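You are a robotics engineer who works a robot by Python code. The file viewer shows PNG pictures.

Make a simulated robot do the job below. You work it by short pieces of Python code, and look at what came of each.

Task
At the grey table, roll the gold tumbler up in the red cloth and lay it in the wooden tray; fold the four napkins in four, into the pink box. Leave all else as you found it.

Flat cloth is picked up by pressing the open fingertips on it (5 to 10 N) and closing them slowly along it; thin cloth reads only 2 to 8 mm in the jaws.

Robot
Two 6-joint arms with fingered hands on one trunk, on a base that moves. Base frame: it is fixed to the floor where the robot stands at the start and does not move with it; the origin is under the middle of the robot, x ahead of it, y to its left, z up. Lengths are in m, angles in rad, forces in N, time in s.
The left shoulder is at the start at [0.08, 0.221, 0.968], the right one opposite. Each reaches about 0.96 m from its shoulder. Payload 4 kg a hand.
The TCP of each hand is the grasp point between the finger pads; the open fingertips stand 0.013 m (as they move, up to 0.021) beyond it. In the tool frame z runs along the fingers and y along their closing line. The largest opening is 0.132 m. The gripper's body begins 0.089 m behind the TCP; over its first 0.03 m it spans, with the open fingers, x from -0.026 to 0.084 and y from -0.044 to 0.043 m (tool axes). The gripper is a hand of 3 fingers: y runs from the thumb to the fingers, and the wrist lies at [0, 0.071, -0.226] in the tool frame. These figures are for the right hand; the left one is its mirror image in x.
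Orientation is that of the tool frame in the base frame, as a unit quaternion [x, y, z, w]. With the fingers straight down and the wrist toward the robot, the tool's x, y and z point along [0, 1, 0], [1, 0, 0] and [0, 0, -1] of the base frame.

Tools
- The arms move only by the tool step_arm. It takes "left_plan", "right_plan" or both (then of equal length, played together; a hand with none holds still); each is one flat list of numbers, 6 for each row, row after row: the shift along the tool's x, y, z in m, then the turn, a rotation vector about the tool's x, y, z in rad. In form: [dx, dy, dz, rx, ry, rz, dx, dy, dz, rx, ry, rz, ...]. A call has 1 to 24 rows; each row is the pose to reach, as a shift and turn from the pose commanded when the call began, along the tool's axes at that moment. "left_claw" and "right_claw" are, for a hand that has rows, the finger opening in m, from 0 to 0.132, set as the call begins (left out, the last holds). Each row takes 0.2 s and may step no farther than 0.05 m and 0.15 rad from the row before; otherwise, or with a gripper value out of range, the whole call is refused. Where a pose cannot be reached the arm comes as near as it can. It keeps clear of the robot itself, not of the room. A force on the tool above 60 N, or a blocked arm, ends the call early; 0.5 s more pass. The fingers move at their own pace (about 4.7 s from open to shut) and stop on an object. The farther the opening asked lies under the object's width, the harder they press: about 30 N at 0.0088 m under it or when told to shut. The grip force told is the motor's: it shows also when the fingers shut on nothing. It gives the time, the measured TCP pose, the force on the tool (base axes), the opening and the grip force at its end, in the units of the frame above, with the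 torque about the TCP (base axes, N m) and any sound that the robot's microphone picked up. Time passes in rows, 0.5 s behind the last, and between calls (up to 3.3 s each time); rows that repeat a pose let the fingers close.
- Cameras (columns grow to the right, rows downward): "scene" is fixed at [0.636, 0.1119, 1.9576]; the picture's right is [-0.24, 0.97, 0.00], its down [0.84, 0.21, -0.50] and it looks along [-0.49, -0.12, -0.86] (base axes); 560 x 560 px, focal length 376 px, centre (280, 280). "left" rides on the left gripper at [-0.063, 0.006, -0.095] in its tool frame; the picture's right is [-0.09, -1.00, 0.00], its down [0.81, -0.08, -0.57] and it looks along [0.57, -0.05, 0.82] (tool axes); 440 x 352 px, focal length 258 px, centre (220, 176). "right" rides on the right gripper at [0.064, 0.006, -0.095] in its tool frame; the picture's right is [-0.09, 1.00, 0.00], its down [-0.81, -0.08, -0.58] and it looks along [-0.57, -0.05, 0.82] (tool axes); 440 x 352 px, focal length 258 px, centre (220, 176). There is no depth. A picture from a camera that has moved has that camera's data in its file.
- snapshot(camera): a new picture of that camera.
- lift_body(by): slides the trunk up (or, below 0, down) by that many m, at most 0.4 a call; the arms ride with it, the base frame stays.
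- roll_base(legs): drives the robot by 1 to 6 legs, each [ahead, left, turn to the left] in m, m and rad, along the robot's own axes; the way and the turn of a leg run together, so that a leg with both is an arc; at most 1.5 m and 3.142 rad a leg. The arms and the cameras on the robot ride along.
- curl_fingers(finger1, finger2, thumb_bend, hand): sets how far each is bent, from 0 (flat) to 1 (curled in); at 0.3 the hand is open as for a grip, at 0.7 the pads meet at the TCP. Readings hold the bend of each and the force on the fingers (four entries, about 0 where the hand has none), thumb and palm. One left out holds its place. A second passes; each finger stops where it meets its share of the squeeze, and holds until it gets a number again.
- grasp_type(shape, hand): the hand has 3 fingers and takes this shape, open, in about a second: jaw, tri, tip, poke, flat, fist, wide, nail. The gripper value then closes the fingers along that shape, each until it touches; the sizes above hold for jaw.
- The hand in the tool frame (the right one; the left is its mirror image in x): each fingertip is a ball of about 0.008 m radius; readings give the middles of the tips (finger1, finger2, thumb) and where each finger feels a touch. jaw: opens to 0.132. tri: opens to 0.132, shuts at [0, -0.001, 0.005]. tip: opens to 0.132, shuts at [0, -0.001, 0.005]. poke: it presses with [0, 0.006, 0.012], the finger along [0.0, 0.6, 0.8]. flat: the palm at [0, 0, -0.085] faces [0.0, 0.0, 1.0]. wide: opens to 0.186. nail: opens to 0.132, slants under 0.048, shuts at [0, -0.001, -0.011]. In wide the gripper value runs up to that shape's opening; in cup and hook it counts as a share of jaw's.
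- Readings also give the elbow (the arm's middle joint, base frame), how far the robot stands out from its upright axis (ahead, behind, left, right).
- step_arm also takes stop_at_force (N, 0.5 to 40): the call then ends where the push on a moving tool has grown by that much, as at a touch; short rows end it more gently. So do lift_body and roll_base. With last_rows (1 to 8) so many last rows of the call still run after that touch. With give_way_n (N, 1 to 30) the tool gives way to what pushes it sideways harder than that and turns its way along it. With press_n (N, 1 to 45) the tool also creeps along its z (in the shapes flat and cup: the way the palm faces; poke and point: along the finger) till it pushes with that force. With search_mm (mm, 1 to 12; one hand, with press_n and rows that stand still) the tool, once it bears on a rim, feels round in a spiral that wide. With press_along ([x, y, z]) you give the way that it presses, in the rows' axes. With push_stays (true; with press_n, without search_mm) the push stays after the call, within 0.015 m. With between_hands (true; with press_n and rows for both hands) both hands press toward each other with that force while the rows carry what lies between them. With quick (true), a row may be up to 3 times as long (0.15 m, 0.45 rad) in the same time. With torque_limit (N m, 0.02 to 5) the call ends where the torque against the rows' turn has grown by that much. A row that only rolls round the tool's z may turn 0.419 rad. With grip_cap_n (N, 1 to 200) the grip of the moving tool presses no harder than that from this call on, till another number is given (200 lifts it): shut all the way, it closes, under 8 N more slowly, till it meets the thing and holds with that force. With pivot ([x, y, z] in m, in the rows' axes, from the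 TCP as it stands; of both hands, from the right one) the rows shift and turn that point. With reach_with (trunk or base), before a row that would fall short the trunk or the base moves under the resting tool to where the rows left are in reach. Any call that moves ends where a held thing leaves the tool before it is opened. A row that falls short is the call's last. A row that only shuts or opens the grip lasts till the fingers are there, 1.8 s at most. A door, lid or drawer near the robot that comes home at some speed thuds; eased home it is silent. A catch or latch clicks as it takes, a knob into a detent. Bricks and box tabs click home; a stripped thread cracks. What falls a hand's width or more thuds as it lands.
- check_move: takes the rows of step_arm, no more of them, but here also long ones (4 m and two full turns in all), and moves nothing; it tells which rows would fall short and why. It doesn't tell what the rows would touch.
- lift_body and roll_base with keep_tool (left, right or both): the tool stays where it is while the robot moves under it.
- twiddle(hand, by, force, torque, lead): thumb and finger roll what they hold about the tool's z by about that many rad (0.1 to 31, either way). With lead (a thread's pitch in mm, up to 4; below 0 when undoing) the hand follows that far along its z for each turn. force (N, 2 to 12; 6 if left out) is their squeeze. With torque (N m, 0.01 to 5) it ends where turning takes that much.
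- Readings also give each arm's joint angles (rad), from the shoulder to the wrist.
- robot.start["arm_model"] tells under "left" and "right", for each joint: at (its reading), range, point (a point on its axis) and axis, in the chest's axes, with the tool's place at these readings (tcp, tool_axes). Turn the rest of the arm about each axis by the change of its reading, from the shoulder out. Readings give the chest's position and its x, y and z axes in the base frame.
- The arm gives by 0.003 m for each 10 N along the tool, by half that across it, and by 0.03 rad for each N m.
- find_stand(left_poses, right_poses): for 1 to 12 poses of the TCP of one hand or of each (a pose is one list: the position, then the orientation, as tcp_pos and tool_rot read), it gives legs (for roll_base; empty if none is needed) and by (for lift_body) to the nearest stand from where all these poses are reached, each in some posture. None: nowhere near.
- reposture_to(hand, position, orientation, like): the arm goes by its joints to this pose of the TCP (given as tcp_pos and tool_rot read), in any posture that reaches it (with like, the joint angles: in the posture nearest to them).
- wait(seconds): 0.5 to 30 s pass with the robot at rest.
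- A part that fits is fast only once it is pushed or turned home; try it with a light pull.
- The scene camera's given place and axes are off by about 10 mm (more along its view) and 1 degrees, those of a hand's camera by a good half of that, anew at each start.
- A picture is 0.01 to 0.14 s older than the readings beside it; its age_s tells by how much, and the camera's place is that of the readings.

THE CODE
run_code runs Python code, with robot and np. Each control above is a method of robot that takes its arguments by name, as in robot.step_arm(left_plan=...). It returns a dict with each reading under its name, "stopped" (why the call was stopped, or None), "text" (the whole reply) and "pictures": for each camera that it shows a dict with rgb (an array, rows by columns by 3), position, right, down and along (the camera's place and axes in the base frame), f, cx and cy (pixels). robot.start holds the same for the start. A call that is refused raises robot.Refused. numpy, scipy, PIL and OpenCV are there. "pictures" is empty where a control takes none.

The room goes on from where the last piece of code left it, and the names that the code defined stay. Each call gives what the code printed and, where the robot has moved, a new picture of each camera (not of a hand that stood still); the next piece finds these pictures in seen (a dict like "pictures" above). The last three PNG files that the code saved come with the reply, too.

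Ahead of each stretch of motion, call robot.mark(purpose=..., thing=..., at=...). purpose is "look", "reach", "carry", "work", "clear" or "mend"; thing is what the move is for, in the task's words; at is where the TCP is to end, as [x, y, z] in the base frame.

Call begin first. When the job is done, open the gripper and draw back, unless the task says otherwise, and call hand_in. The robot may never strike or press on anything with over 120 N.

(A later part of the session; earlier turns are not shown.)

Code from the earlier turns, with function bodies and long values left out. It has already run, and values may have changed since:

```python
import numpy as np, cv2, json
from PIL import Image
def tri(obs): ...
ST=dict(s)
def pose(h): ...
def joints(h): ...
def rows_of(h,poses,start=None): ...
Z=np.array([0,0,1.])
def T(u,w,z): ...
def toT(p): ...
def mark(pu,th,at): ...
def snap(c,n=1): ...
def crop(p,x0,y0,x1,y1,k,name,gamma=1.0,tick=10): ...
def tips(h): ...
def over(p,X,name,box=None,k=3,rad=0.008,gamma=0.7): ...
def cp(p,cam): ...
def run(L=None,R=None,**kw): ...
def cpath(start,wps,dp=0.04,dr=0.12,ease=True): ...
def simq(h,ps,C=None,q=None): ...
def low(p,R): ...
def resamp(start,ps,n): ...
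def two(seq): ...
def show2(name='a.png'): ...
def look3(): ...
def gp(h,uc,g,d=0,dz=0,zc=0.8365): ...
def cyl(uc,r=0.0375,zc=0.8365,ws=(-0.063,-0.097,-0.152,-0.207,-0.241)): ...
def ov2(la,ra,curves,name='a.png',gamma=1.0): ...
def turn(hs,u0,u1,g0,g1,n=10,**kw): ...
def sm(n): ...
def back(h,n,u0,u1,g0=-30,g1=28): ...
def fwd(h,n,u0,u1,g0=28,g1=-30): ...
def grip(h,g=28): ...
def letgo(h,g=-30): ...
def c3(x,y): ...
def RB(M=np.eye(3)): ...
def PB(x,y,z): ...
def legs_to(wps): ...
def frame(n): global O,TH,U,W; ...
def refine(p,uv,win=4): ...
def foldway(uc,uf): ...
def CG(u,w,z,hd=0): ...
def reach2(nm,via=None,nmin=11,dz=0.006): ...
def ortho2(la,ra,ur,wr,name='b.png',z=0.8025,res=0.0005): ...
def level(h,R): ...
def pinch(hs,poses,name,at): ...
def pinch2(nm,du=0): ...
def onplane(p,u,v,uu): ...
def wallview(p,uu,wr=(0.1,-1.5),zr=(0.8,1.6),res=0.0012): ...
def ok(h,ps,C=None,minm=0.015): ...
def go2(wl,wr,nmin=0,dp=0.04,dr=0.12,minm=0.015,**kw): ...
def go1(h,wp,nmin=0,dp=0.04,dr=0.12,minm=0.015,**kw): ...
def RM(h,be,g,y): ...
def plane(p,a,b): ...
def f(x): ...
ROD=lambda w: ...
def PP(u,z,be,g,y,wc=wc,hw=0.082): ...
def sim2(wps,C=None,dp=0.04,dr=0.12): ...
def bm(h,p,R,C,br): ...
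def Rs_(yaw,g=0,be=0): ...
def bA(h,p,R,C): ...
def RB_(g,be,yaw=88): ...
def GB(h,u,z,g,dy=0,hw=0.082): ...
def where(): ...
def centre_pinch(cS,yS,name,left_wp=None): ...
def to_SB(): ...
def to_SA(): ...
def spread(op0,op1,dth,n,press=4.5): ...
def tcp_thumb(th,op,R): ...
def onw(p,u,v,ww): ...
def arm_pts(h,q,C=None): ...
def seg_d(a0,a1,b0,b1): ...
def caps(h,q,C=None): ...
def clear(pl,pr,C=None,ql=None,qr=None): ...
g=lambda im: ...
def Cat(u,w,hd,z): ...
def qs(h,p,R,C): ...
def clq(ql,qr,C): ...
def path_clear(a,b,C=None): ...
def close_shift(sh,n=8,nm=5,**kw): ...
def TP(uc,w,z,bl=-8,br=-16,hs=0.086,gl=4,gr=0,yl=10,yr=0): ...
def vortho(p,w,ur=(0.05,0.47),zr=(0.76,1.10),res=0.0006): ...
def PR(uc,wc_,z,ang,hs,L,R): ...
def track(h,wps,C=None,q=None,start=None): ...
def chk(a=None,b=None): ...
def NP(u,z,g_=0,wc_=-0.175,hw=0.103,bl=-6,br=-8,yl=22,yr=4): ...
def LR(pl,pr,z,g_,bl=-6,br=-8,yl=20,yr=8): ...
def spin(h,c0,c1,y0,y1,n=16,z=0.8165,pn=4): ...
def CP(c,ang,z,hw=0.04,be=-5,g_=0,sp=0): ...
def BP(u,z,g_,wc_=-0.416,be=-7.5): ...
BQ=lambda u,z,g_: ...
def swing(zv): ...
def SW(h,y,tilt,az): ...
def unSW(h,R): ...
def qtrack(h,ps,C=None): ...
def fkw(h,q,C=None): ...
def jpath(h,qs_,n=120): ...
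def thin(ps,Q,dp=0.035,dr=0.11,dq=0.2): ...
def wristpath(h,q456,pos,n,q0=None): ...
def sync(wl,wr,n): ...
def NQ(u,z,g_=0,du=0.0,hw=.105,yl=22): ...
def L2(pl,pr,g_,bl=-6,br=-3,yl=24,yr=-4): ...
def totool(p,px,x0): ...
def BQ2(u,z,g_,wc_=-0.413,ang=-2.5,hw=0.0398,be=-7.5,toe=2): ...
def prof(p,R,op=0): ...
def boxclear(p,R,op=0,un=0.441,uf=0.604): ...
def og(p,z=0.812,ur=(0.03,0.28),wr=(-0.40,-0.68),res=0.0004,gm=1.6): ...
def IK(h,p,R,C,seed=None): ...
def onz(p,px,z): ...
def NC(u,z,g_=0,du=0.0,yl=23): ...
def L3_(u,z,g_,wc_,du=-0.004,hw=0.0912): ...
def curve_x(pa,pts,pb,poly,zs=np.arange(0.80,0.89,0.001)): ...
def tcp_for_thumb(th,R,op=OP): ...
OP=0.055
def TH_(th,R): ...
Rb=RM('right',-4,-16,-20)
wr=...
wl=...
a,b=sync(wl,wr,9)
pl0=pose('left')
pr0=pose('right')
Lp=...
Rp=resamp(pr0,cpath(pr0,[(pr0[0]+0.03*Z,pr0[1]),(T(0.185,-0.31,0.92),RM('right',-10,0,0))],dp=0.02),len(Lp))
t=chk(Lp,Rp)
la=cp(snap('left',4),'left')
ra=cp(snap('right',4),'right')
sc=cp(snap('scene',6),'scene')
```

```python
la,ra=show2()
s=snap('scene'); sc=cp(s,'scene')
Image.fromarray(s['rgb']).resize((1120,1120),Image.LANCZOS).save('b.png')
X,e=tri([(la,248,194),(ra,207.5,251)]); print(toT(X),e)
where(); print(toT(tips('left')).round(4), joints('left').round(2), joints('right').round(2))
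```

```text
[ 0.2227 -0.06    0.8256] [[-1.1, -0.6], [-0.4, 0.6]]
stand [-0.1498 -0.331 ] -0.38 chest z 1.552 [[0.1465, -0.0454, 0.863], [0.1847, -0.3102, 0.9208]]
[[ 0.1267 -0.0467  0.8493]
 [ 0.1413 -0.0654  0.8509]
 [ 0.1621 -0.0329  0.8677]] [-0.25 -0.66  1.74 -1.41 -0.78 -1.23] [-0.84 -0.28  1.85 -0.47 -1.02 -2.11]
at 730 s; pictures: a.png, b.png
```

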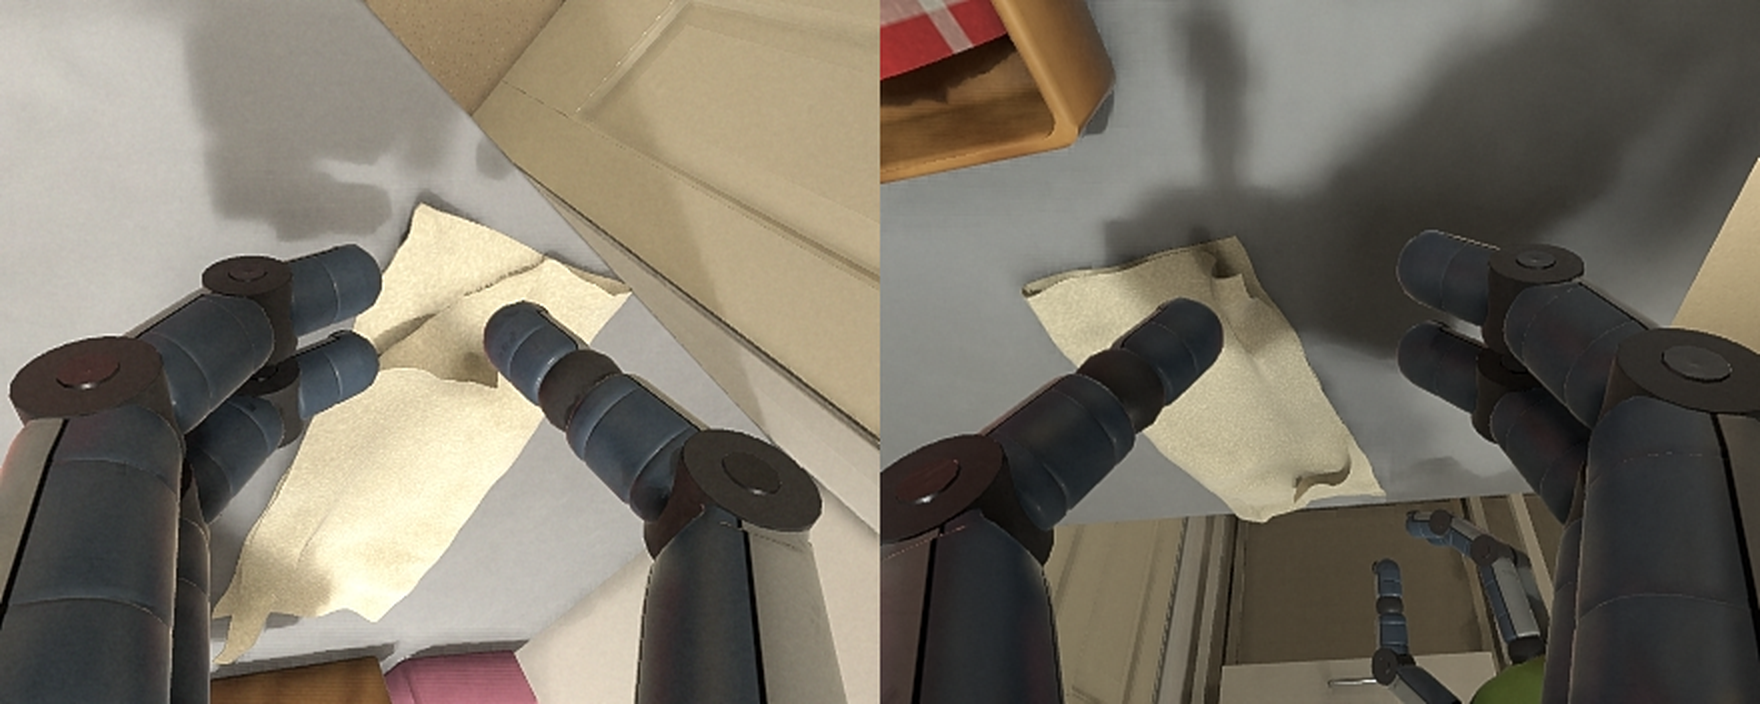

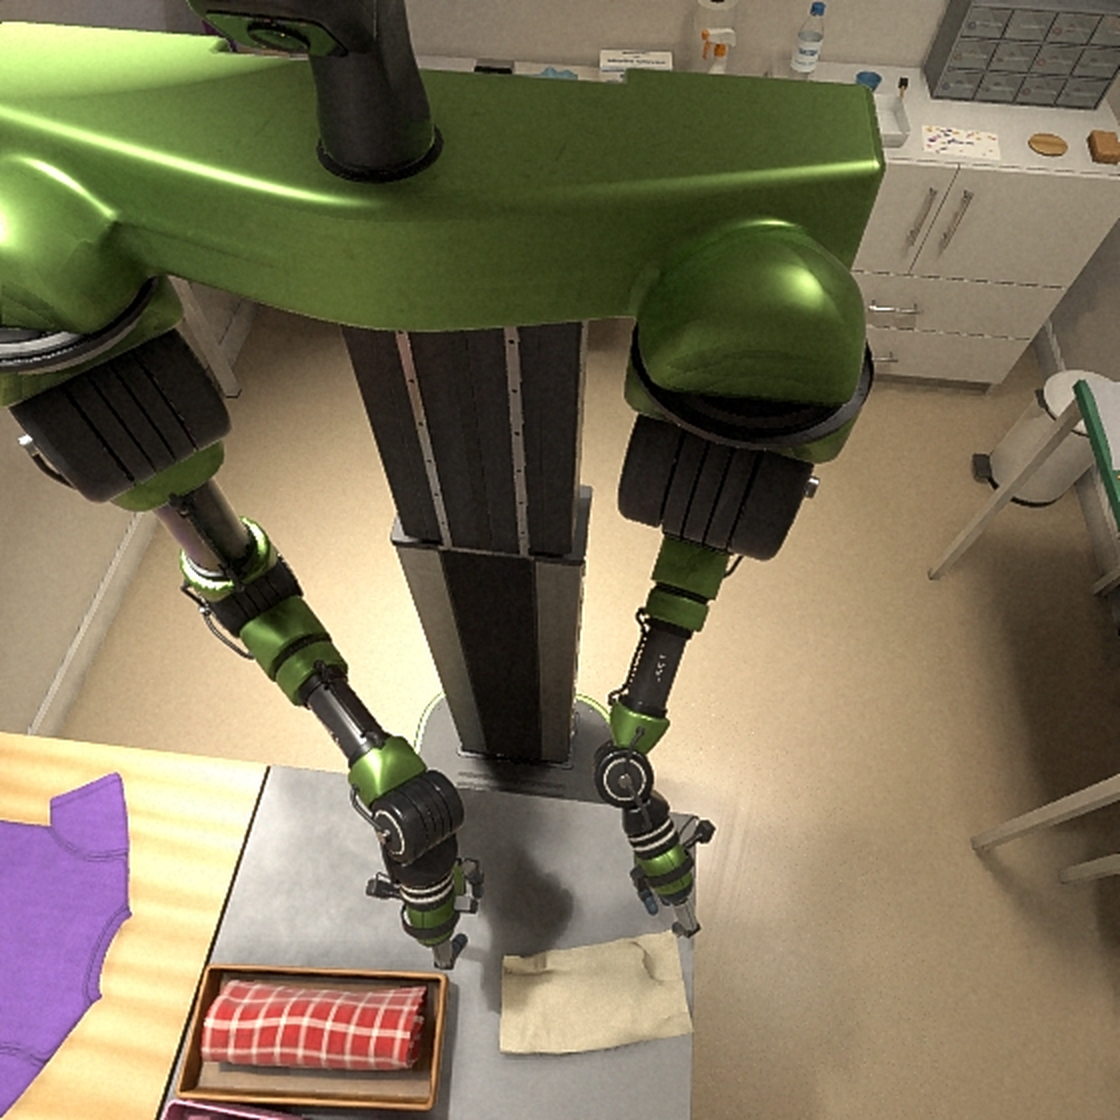

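```python
crop(la,160,90,330,240,6,'a.png',gamma=2.0)
crop(ra,160,200,270,275,9,'b.png',gamma=1.3)
crop(sc,240,455,360,540,9,'c.png',gamma=1.6)
```

```text
at 730 s; pictures: a.png, b.png, c.png
```

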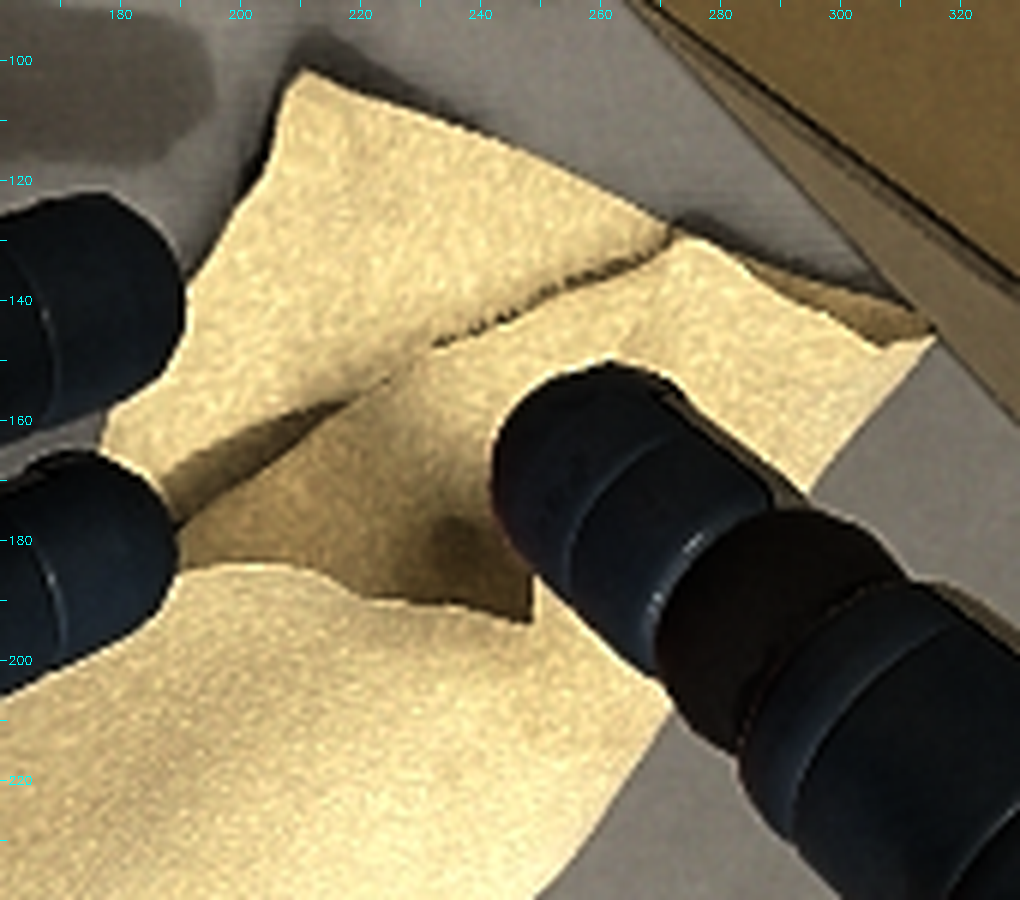

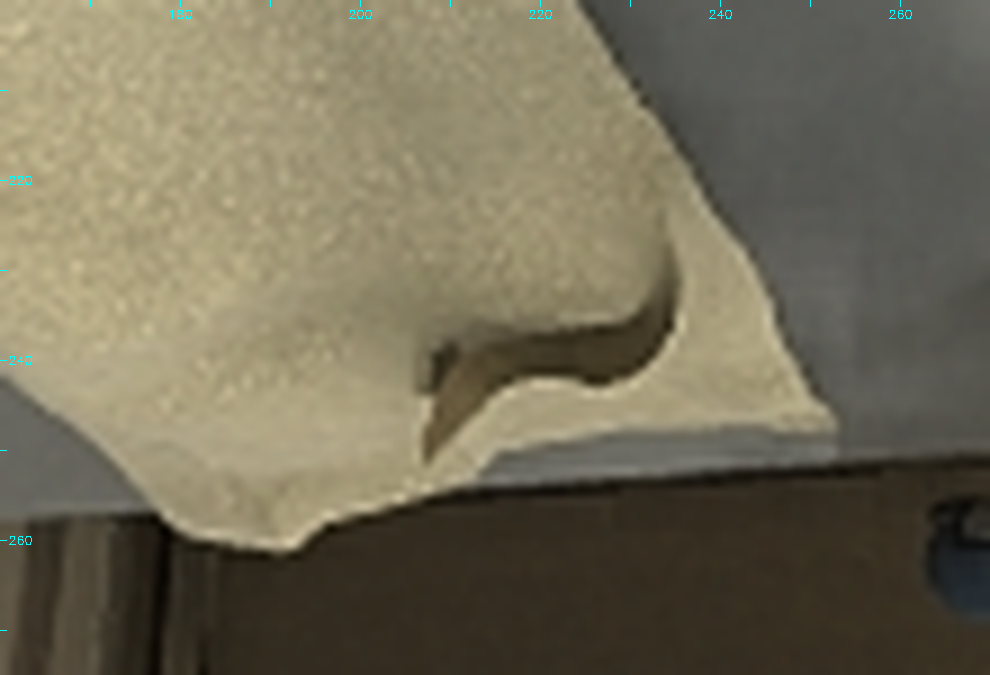

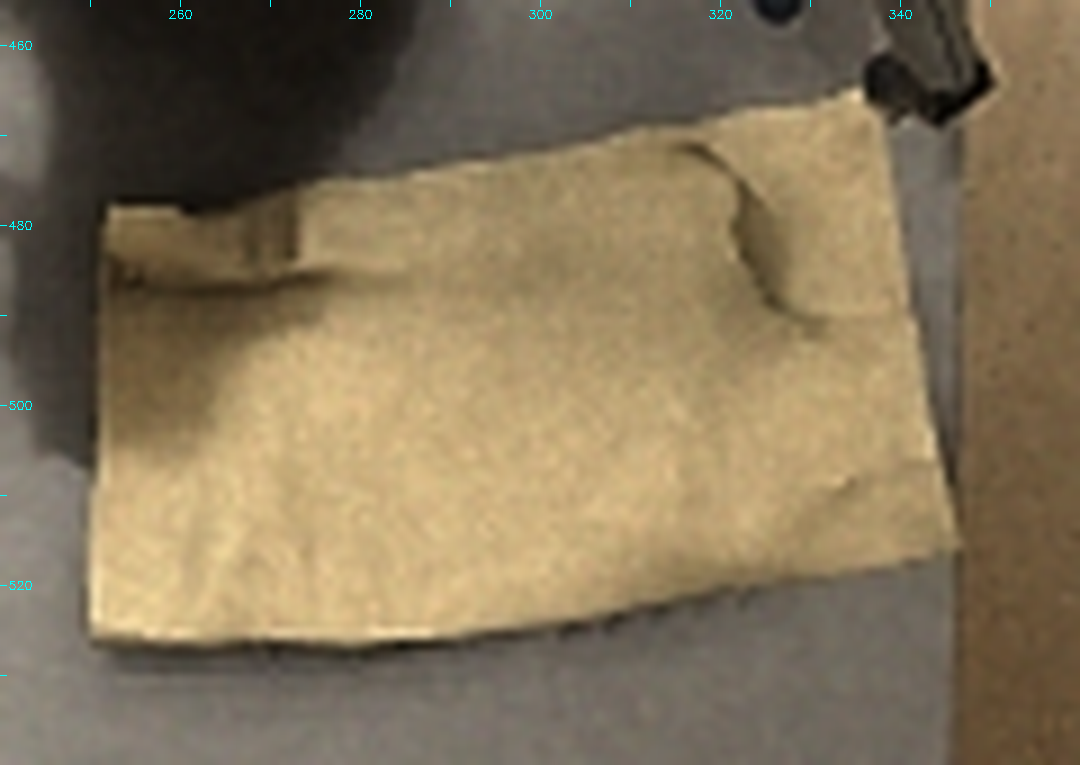

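```python
Rs_=RM('left',-4,-14,22)
wp=[TH_((0.215,-0.06,0.872),RM('left',-4,0,30)),TH_((0.250,-0.073,0.845),Rs_),TH_((0.250,-0.074,0.8150),Rs_)]
a=cpath(pose('left'),wp,dp=0.035,dr=0.12); print(len(a)); ok('left',a); chk(a)
for p,R in a:
    t=np.array([[0.012,OP/2+0.008,0.005],[-0.012,OP/2+0.008,0.005],[0,-OP/2-0.009,0.004]])
    print(toT(p+t@R.T).round(3).tolist())
st=[TH_((0.250+(0.163-0.250)*s,-0.074+(-0.029+0.074)*s,0.8148),Rs_) for s in np.linspace(0,1,9)[1:]]
print(simq('left',a+st))
X=np.array([T(0.250+(0.163-0.250)*s,-0.074+(-0.029+0.074)*s,0.8148) for s in np.linspace(0,1,9)])
over(la,X,'a.png',box=(140,80,340,260),k=5,gamma=1.8); over(ra,X,'b.png',box=(150,190,280,280),k=7,gamma=1.3)
```

```text
8
left n 8 err 0.0000 margin 0.18 maxdq 0.34 qend [ 0.13 -0.24  1.58 -0.08 -0.88 -2.81]
every row is in reach
left fingertips at the last pose, as now bent (base frame): [[0.546, 0.203, 0.826], [0.558, 0.183, 0.827], [0.587, 0.212, 0.818]]
[[0.135, -0.085, 0.855], [0.121, -0.066, 0.854], [0.182, -0.034, 0.878]]
[[0.141, -0.095, 0.862], [0.128, -0.075, 0.861], [0.192, -0.045, 0.878]]
[[0.149, -0.102, 0.867], [0.136, -0.081, 0.866], [0.203, -0.053, 0.876]]
[[0.158, -0.106, 0.871], [0.146, -0.086, 0.87], [0.214, -0.06, 0.872]]
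[[0.172, -0.109, 0.872], [0.161, -0.087, 0.87], [0.23, -0.065, 0.866]]
[[0.187, -0.11, 0.867], [0.177, -0.089, 0.865], [0.247, -0.071, 0.854]]
[[0.19, -0.111, 0.848], [0.18, -0.089, 0.847], [0.25, -0.074, 0.831]]
[[0.19, -0.111, 0.832], [0.18, -0.089, 0.83], [0.25, -0.074, 0.815]]
n 16 err 0.0554 margin 0.00 maxdq 0.34 qend [ 0.41 -0.42  1.71  0.09 -0.84 -3.  ]
at 730 s; pictures: scene, a.png, b.png
```

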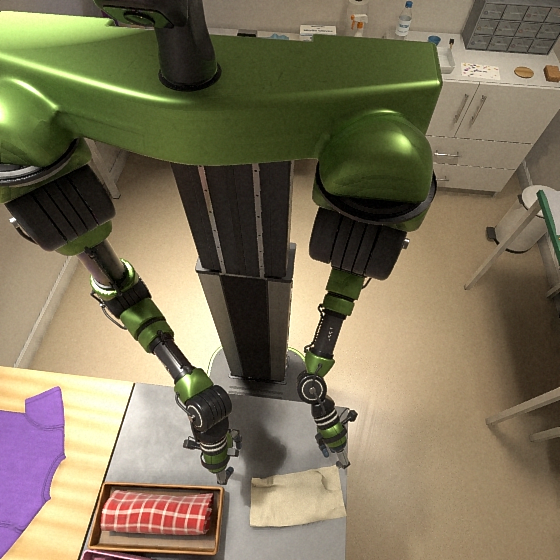

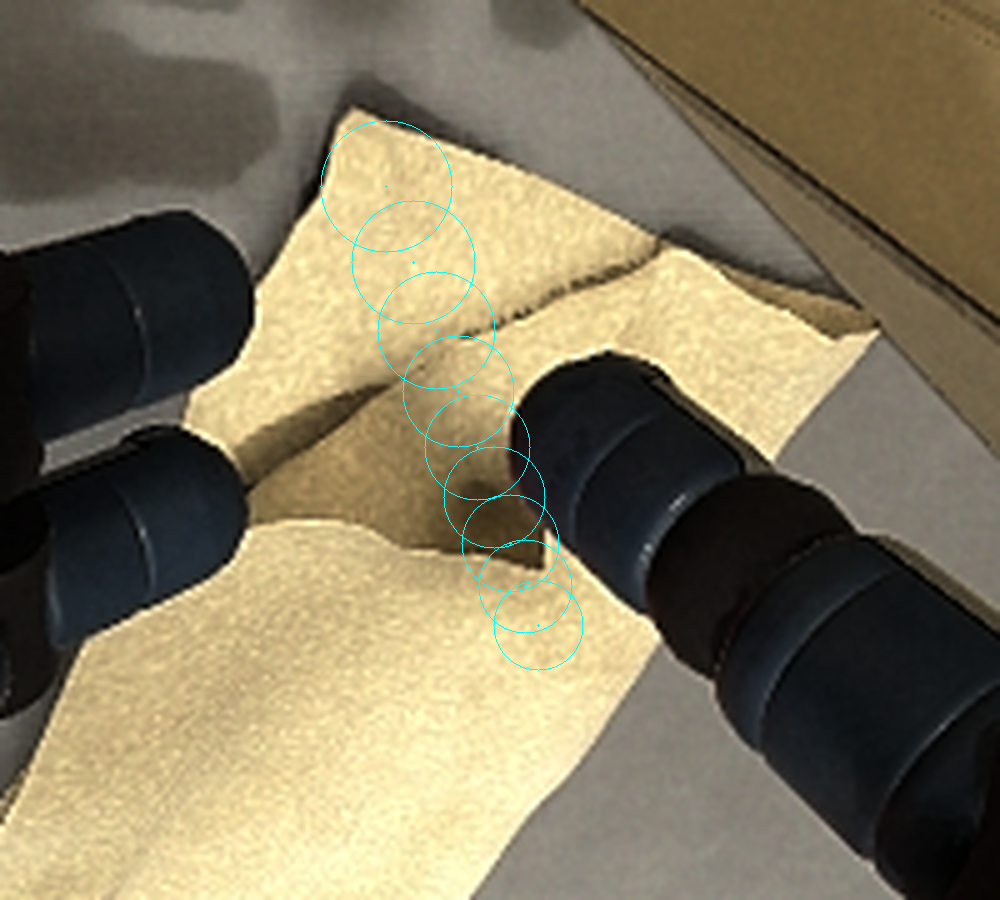

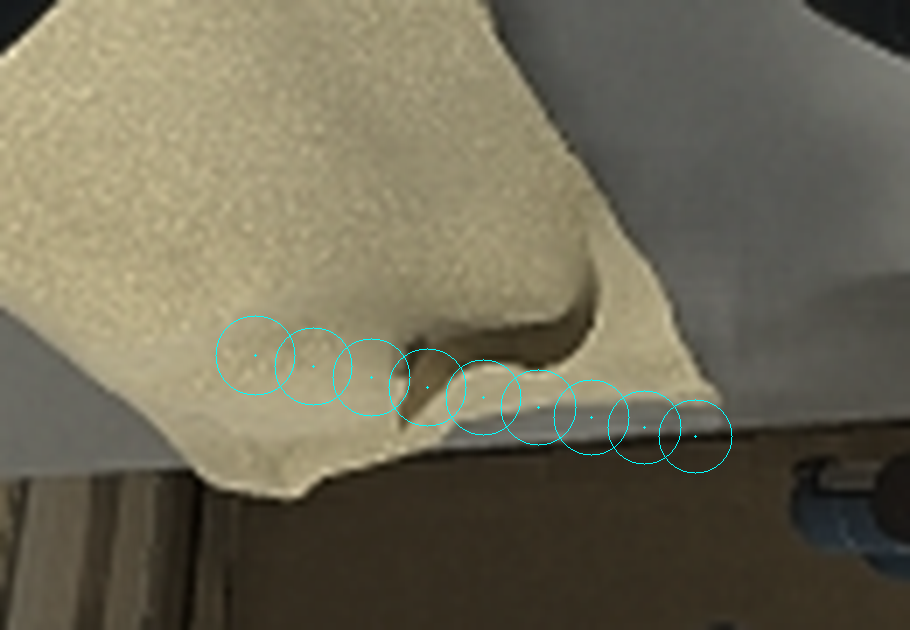

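```python
Rs0=RM('left',-4,-14,24)
wp=[TH_((0.215,-0.06,0.868),RM('left',-4,0,31)),TH_((0.247,-0.073,0.843),Rs0),TH_((0.248,-0.074,0.8150),Rs0)]
a=cpath(pose('left'),wp,dp=0.035,dr=0.12)
st=[TH_((0.248+(0.160-0.248)*s,-0.074+(-0.031+0.074)*s,0.8146),RM('left',-4,-14,24+14*s)) for s in np.linspace(0,1,10)[1:]]
print(simq('left',a+st)); assert ok('left',a+st); t=chk(a+st); assert 'every row' in t
mark('reach','cream napkin',a[-1][0])
r=run(L=a,left_claw=OP)
print(toT(tips('left')).round(4).tolist())
la,ra=show2()
```

```text
n 17 err 0.0000 margin 0.23 maxdq 0.32 qend [ 0.34 -0.44  1.72 -0.12 -0.83 -2.72]
left n 17 err 0.0000 margin 0.23 maxdq 0.32 qend [ 0.34 -0.44  1.72 -0.12 -0.83 -2.72]
left hand would fall short: row 17 (row 17: the arm would meet the robot's body; short by 0.006 m and 0.017 rad; no clear posture reaches the last pose from here; it does with the base 0.071 m ahead and 0.071 to the left; it does with the tool turned by [0.192, -0.175, 0.017] rad about the base axes; with reach_with the robot looks for a place from which the rows are in reach)
left fingertips at the last pose, as now bent (base frame): [[0.458, 0.221, 0.825], [0.475, 0.205, 0.827], [0.495, 0.241, 0.817]]
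Traceback (most recent call last):
  File "code341", line 5, in <module>
    print(simq('left',a+st)); assert ok('left',a+st); t=chk(a+st); assert 'every row' in t
                                                                          ^^^^^^^^^^^^^^^^
AssertionError
at 730 s; pictures: scene
```

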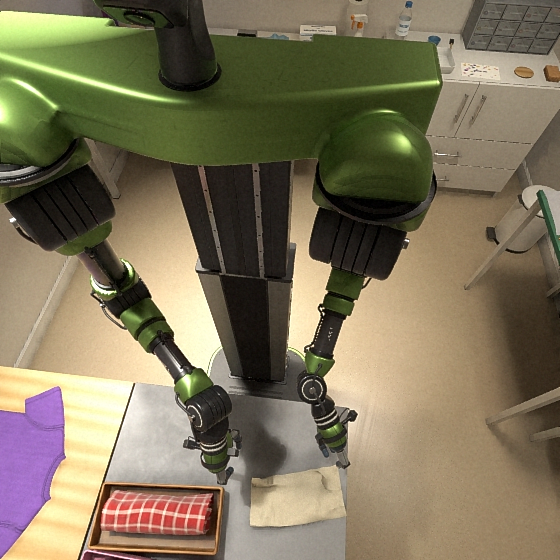

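```python
for be1,g1,y1 in[(-4,-14,33),(4,-14,36),(-10,-14,36),(-4,-10,36),(0,-12,34)]:
    st=[TH_((0.248+(0.160-0.248)*s,-0.074+(-0.031+0.074)*s,0.8146),RM('left',-4+(be1+4)*s,-14+(g1+14)*s,24+(y1-24)*s)) for s in np.linspace(0,1,10)[1:]]
    print(be1,g1,y1,simq('left',a+st)); t=robot.check_move(left_plan=rows_of('left',a+st))['text']; print('   ',t[:150])
```

```text
-4 -14 33 n 17 err 0.0000 margin 0.14 maxdq 0.32 qend [ 0.36 -0.44  1.72 -0.06 -0.83 -2.86]
    left hand would fall short: row 17 (row 17: the arm would meet the robot's body; short by 0.004 m and 0.0 rad; no clear posture reaches the last pose 
4 -14 36 n 17 err 0.0000 margin 0.23 maxdq 0.32 qend [ 0.19 -0.41  1.7  -0.3  -0.92 -2.6 ]
    every row is in reach
left fingertips at the last pose, as now bent (base frame): [[0.457, 0.224, 0.827], [0.473, 0.206, 0.826], [0.495, 0.242, 0.817]
-10 -14 36 n 17 err 0.0000 margin 0.06 maxdq 0.32 qend [ 0.47 -0.45  1.72  0.08 -0.79 -2.94]
    left hand would fall short: row 17 (row 17: the arm would meet the robot's body; short by 0.006 m and 0.017 rad; no clear posture reaches the last pos
-4 -10 36 n 17 err 0.0000 margin 0.23 maxdq 0.32 qend [ 0.32 -0.48  1.73 -0.15 -0.74 -2.71]
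    left hand would fall short: row 17 (row 17: the arm would meet the robot's body; short by 0.009 m and 0.017 rad; no clear posture reaches the last pos
0 -12 34 n 17 err 0.0000 margin 0.23 maxdq 0.32 qend [ 0.26 -0.45  1.72 -0.21 -0.82 -2.7 ]
    every row is in reach
left fingertips at the last pose, as now bent (base frame): [[0.456, 0.225, 0.824], [0.471, 0.207, 0.824], [0.494, 0.242, 0.817]
at 730 s; pictures: scene
```

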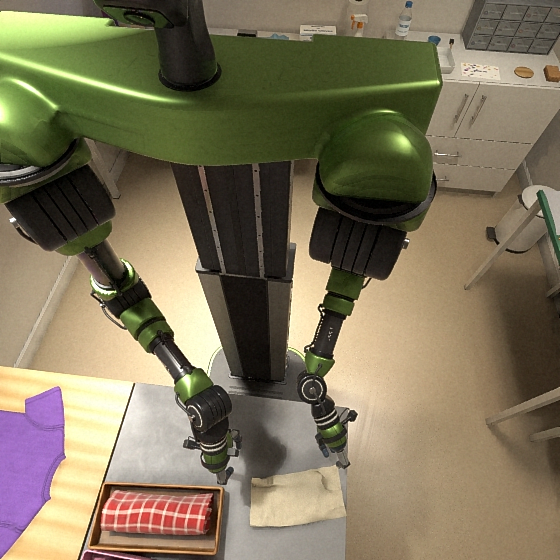

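```python
mark('reach','cream napkin',a[-1][0])
r=run(L=a,left_claw=OP)
print(toT(tips('left')).round(4).tolist())
la,ra=show2()
```

```text
t 733.3 stopped None base [0.2316, -0.0822, 0.108] chest [0.2346, -0.0821, 1.5522] {}
  left [0.5684, 0.2025, 0.8264] [0.865, -0.486, -0.029, 0.125] F [-0.6, -0.8, 0.9] open 0.0549 grip 0.1 q [0.129, -0.251, 0.0, 1.585, -0.096, -0.885, -2.768]
[[0.1795, -0.0909, 0.8299], [0.1904, -0.1126, 0.8307], [0.2489, -0.0722, 0.813]]
at 733 s; pictures: scene, left, a.png
```

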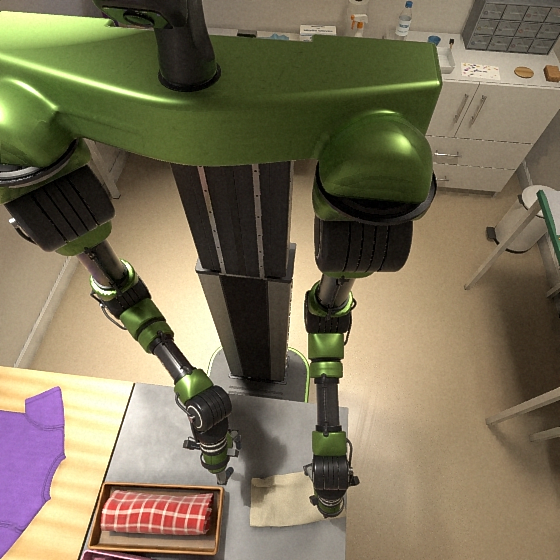

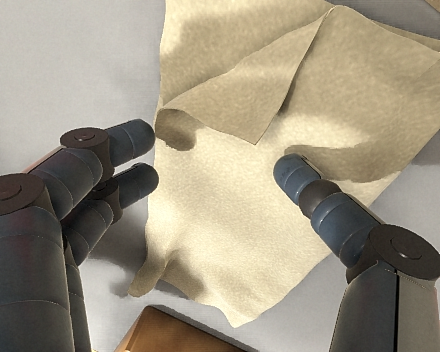

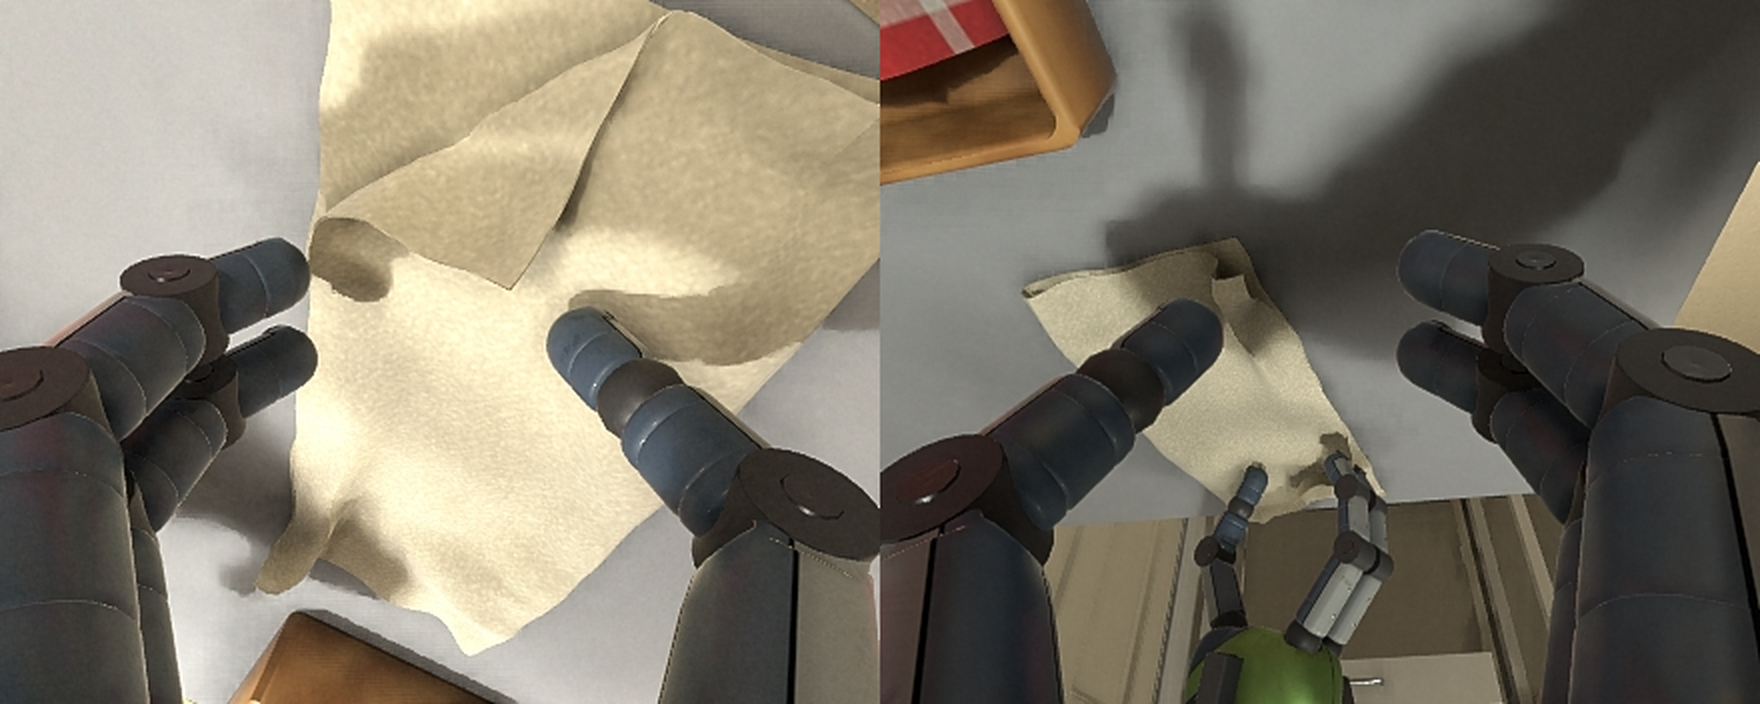

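```python
print(ST.get('left_touch'), {k:v for k,v in ST.items() if 'finger' in k and 'left' in k and 'tips' not in k})
st=[TH_((0.248+(0.158-0.248)*s,-0.074+(-0.031+0.074)*s,0.8162),RM('left',-4+8*s,-14,24+12*s)) for s in np.linspace(0,1,10)[1:]]
assert ok('left',st); t=chk(st); assert 'every row' in t
mark('work','cream napkin',st[-1][0])
r=run(L=st)
print(toT(tips('left')).round(4).tolist())
la,ra=show2()
```

```text
[None, None, [0.0031, -0.0105, 0.0152]] {'left_finger forces': [0.0, 0.0, 0.0, 0.0, 0.0, 0.1]}
left n 9 err 0.0000 margin 0.26 maxdq 0.03 qend [ 0.2  -0.42  1.71 -0.3  -0.92 -2.6 ]
every row is in reach
left fingertips at the last pose, as now bent (base frame): [[0.443, 0.212, 0.834], [0.459, 0.195, 0.832], [0.503, 0.251, 0.816]]
t 735.8 stopped None base [0.2316, -0.0822, 0.108] chest [0.2343, -0.0822, 1.5522] {}
  left [0.4779, 0.2276, 0.8293] [0.906, -0.404, -0.081, 0.094] F [0.4, -1.2, 0.7] open 0.0549 grip 0.1 q [0.19, -0.428, 0.0, 1.719, -0.307, -0.916, -2.595]
[[0.094, -0.0624, 0.8342], [0.1083, -0.0818, 0.8316], [0.158, -0.0302, 0.8163]]
at 736 s; pictures: scene, left, a.png
```

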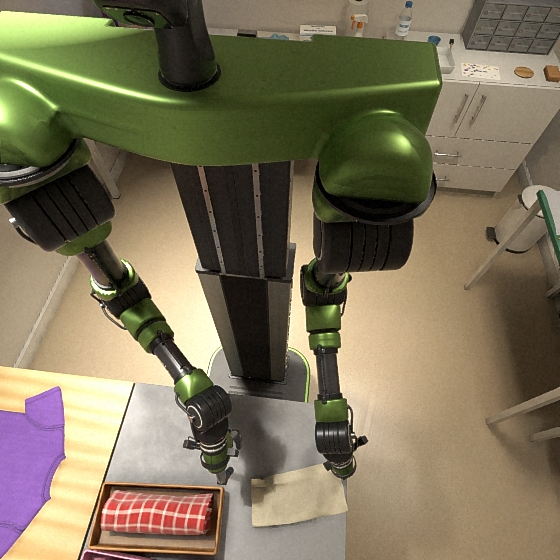

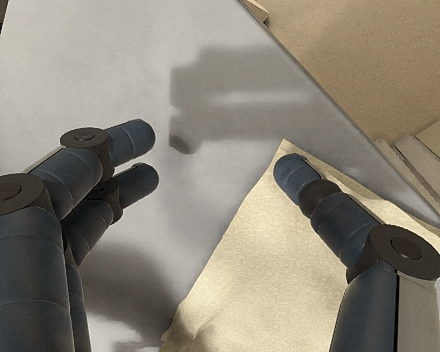

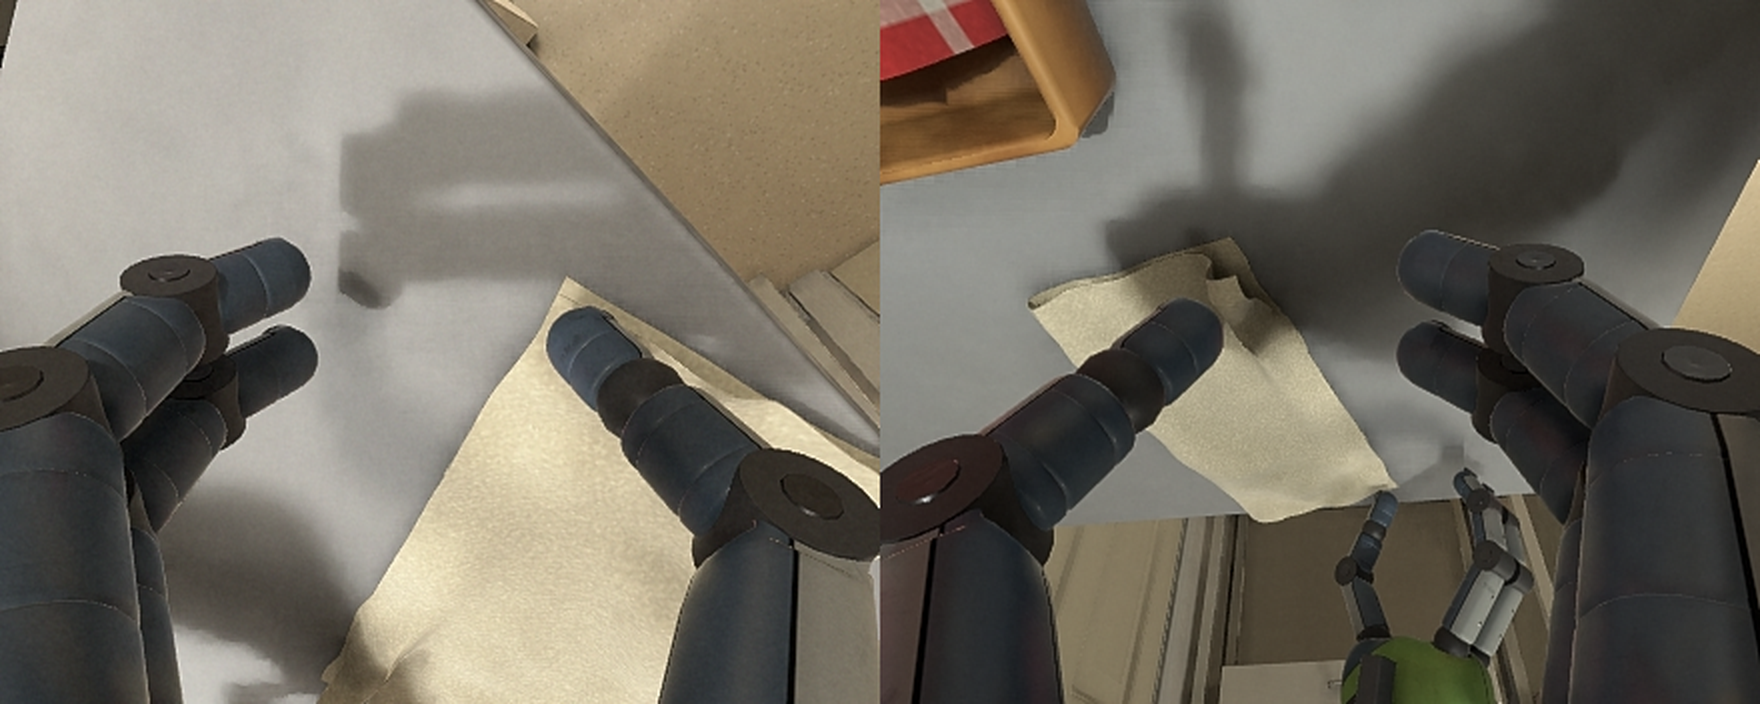

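```python
s=snap('scene'); sc=cp(s,'scene')
crop(ra,60,105,230,200,6,'b.png',gamma=1.0)
crop(sc,240,455,360,540,9,'c.png',gamma=1.6)
Image.fromarray(og(ra,0.806,ur=(0.1,0.38),wr=(0.03,-0.32),res=0.0004,gm=1.0)).save('a.png')
```

```text
at 736 s; pictures: b.png, c.png, a.png
```

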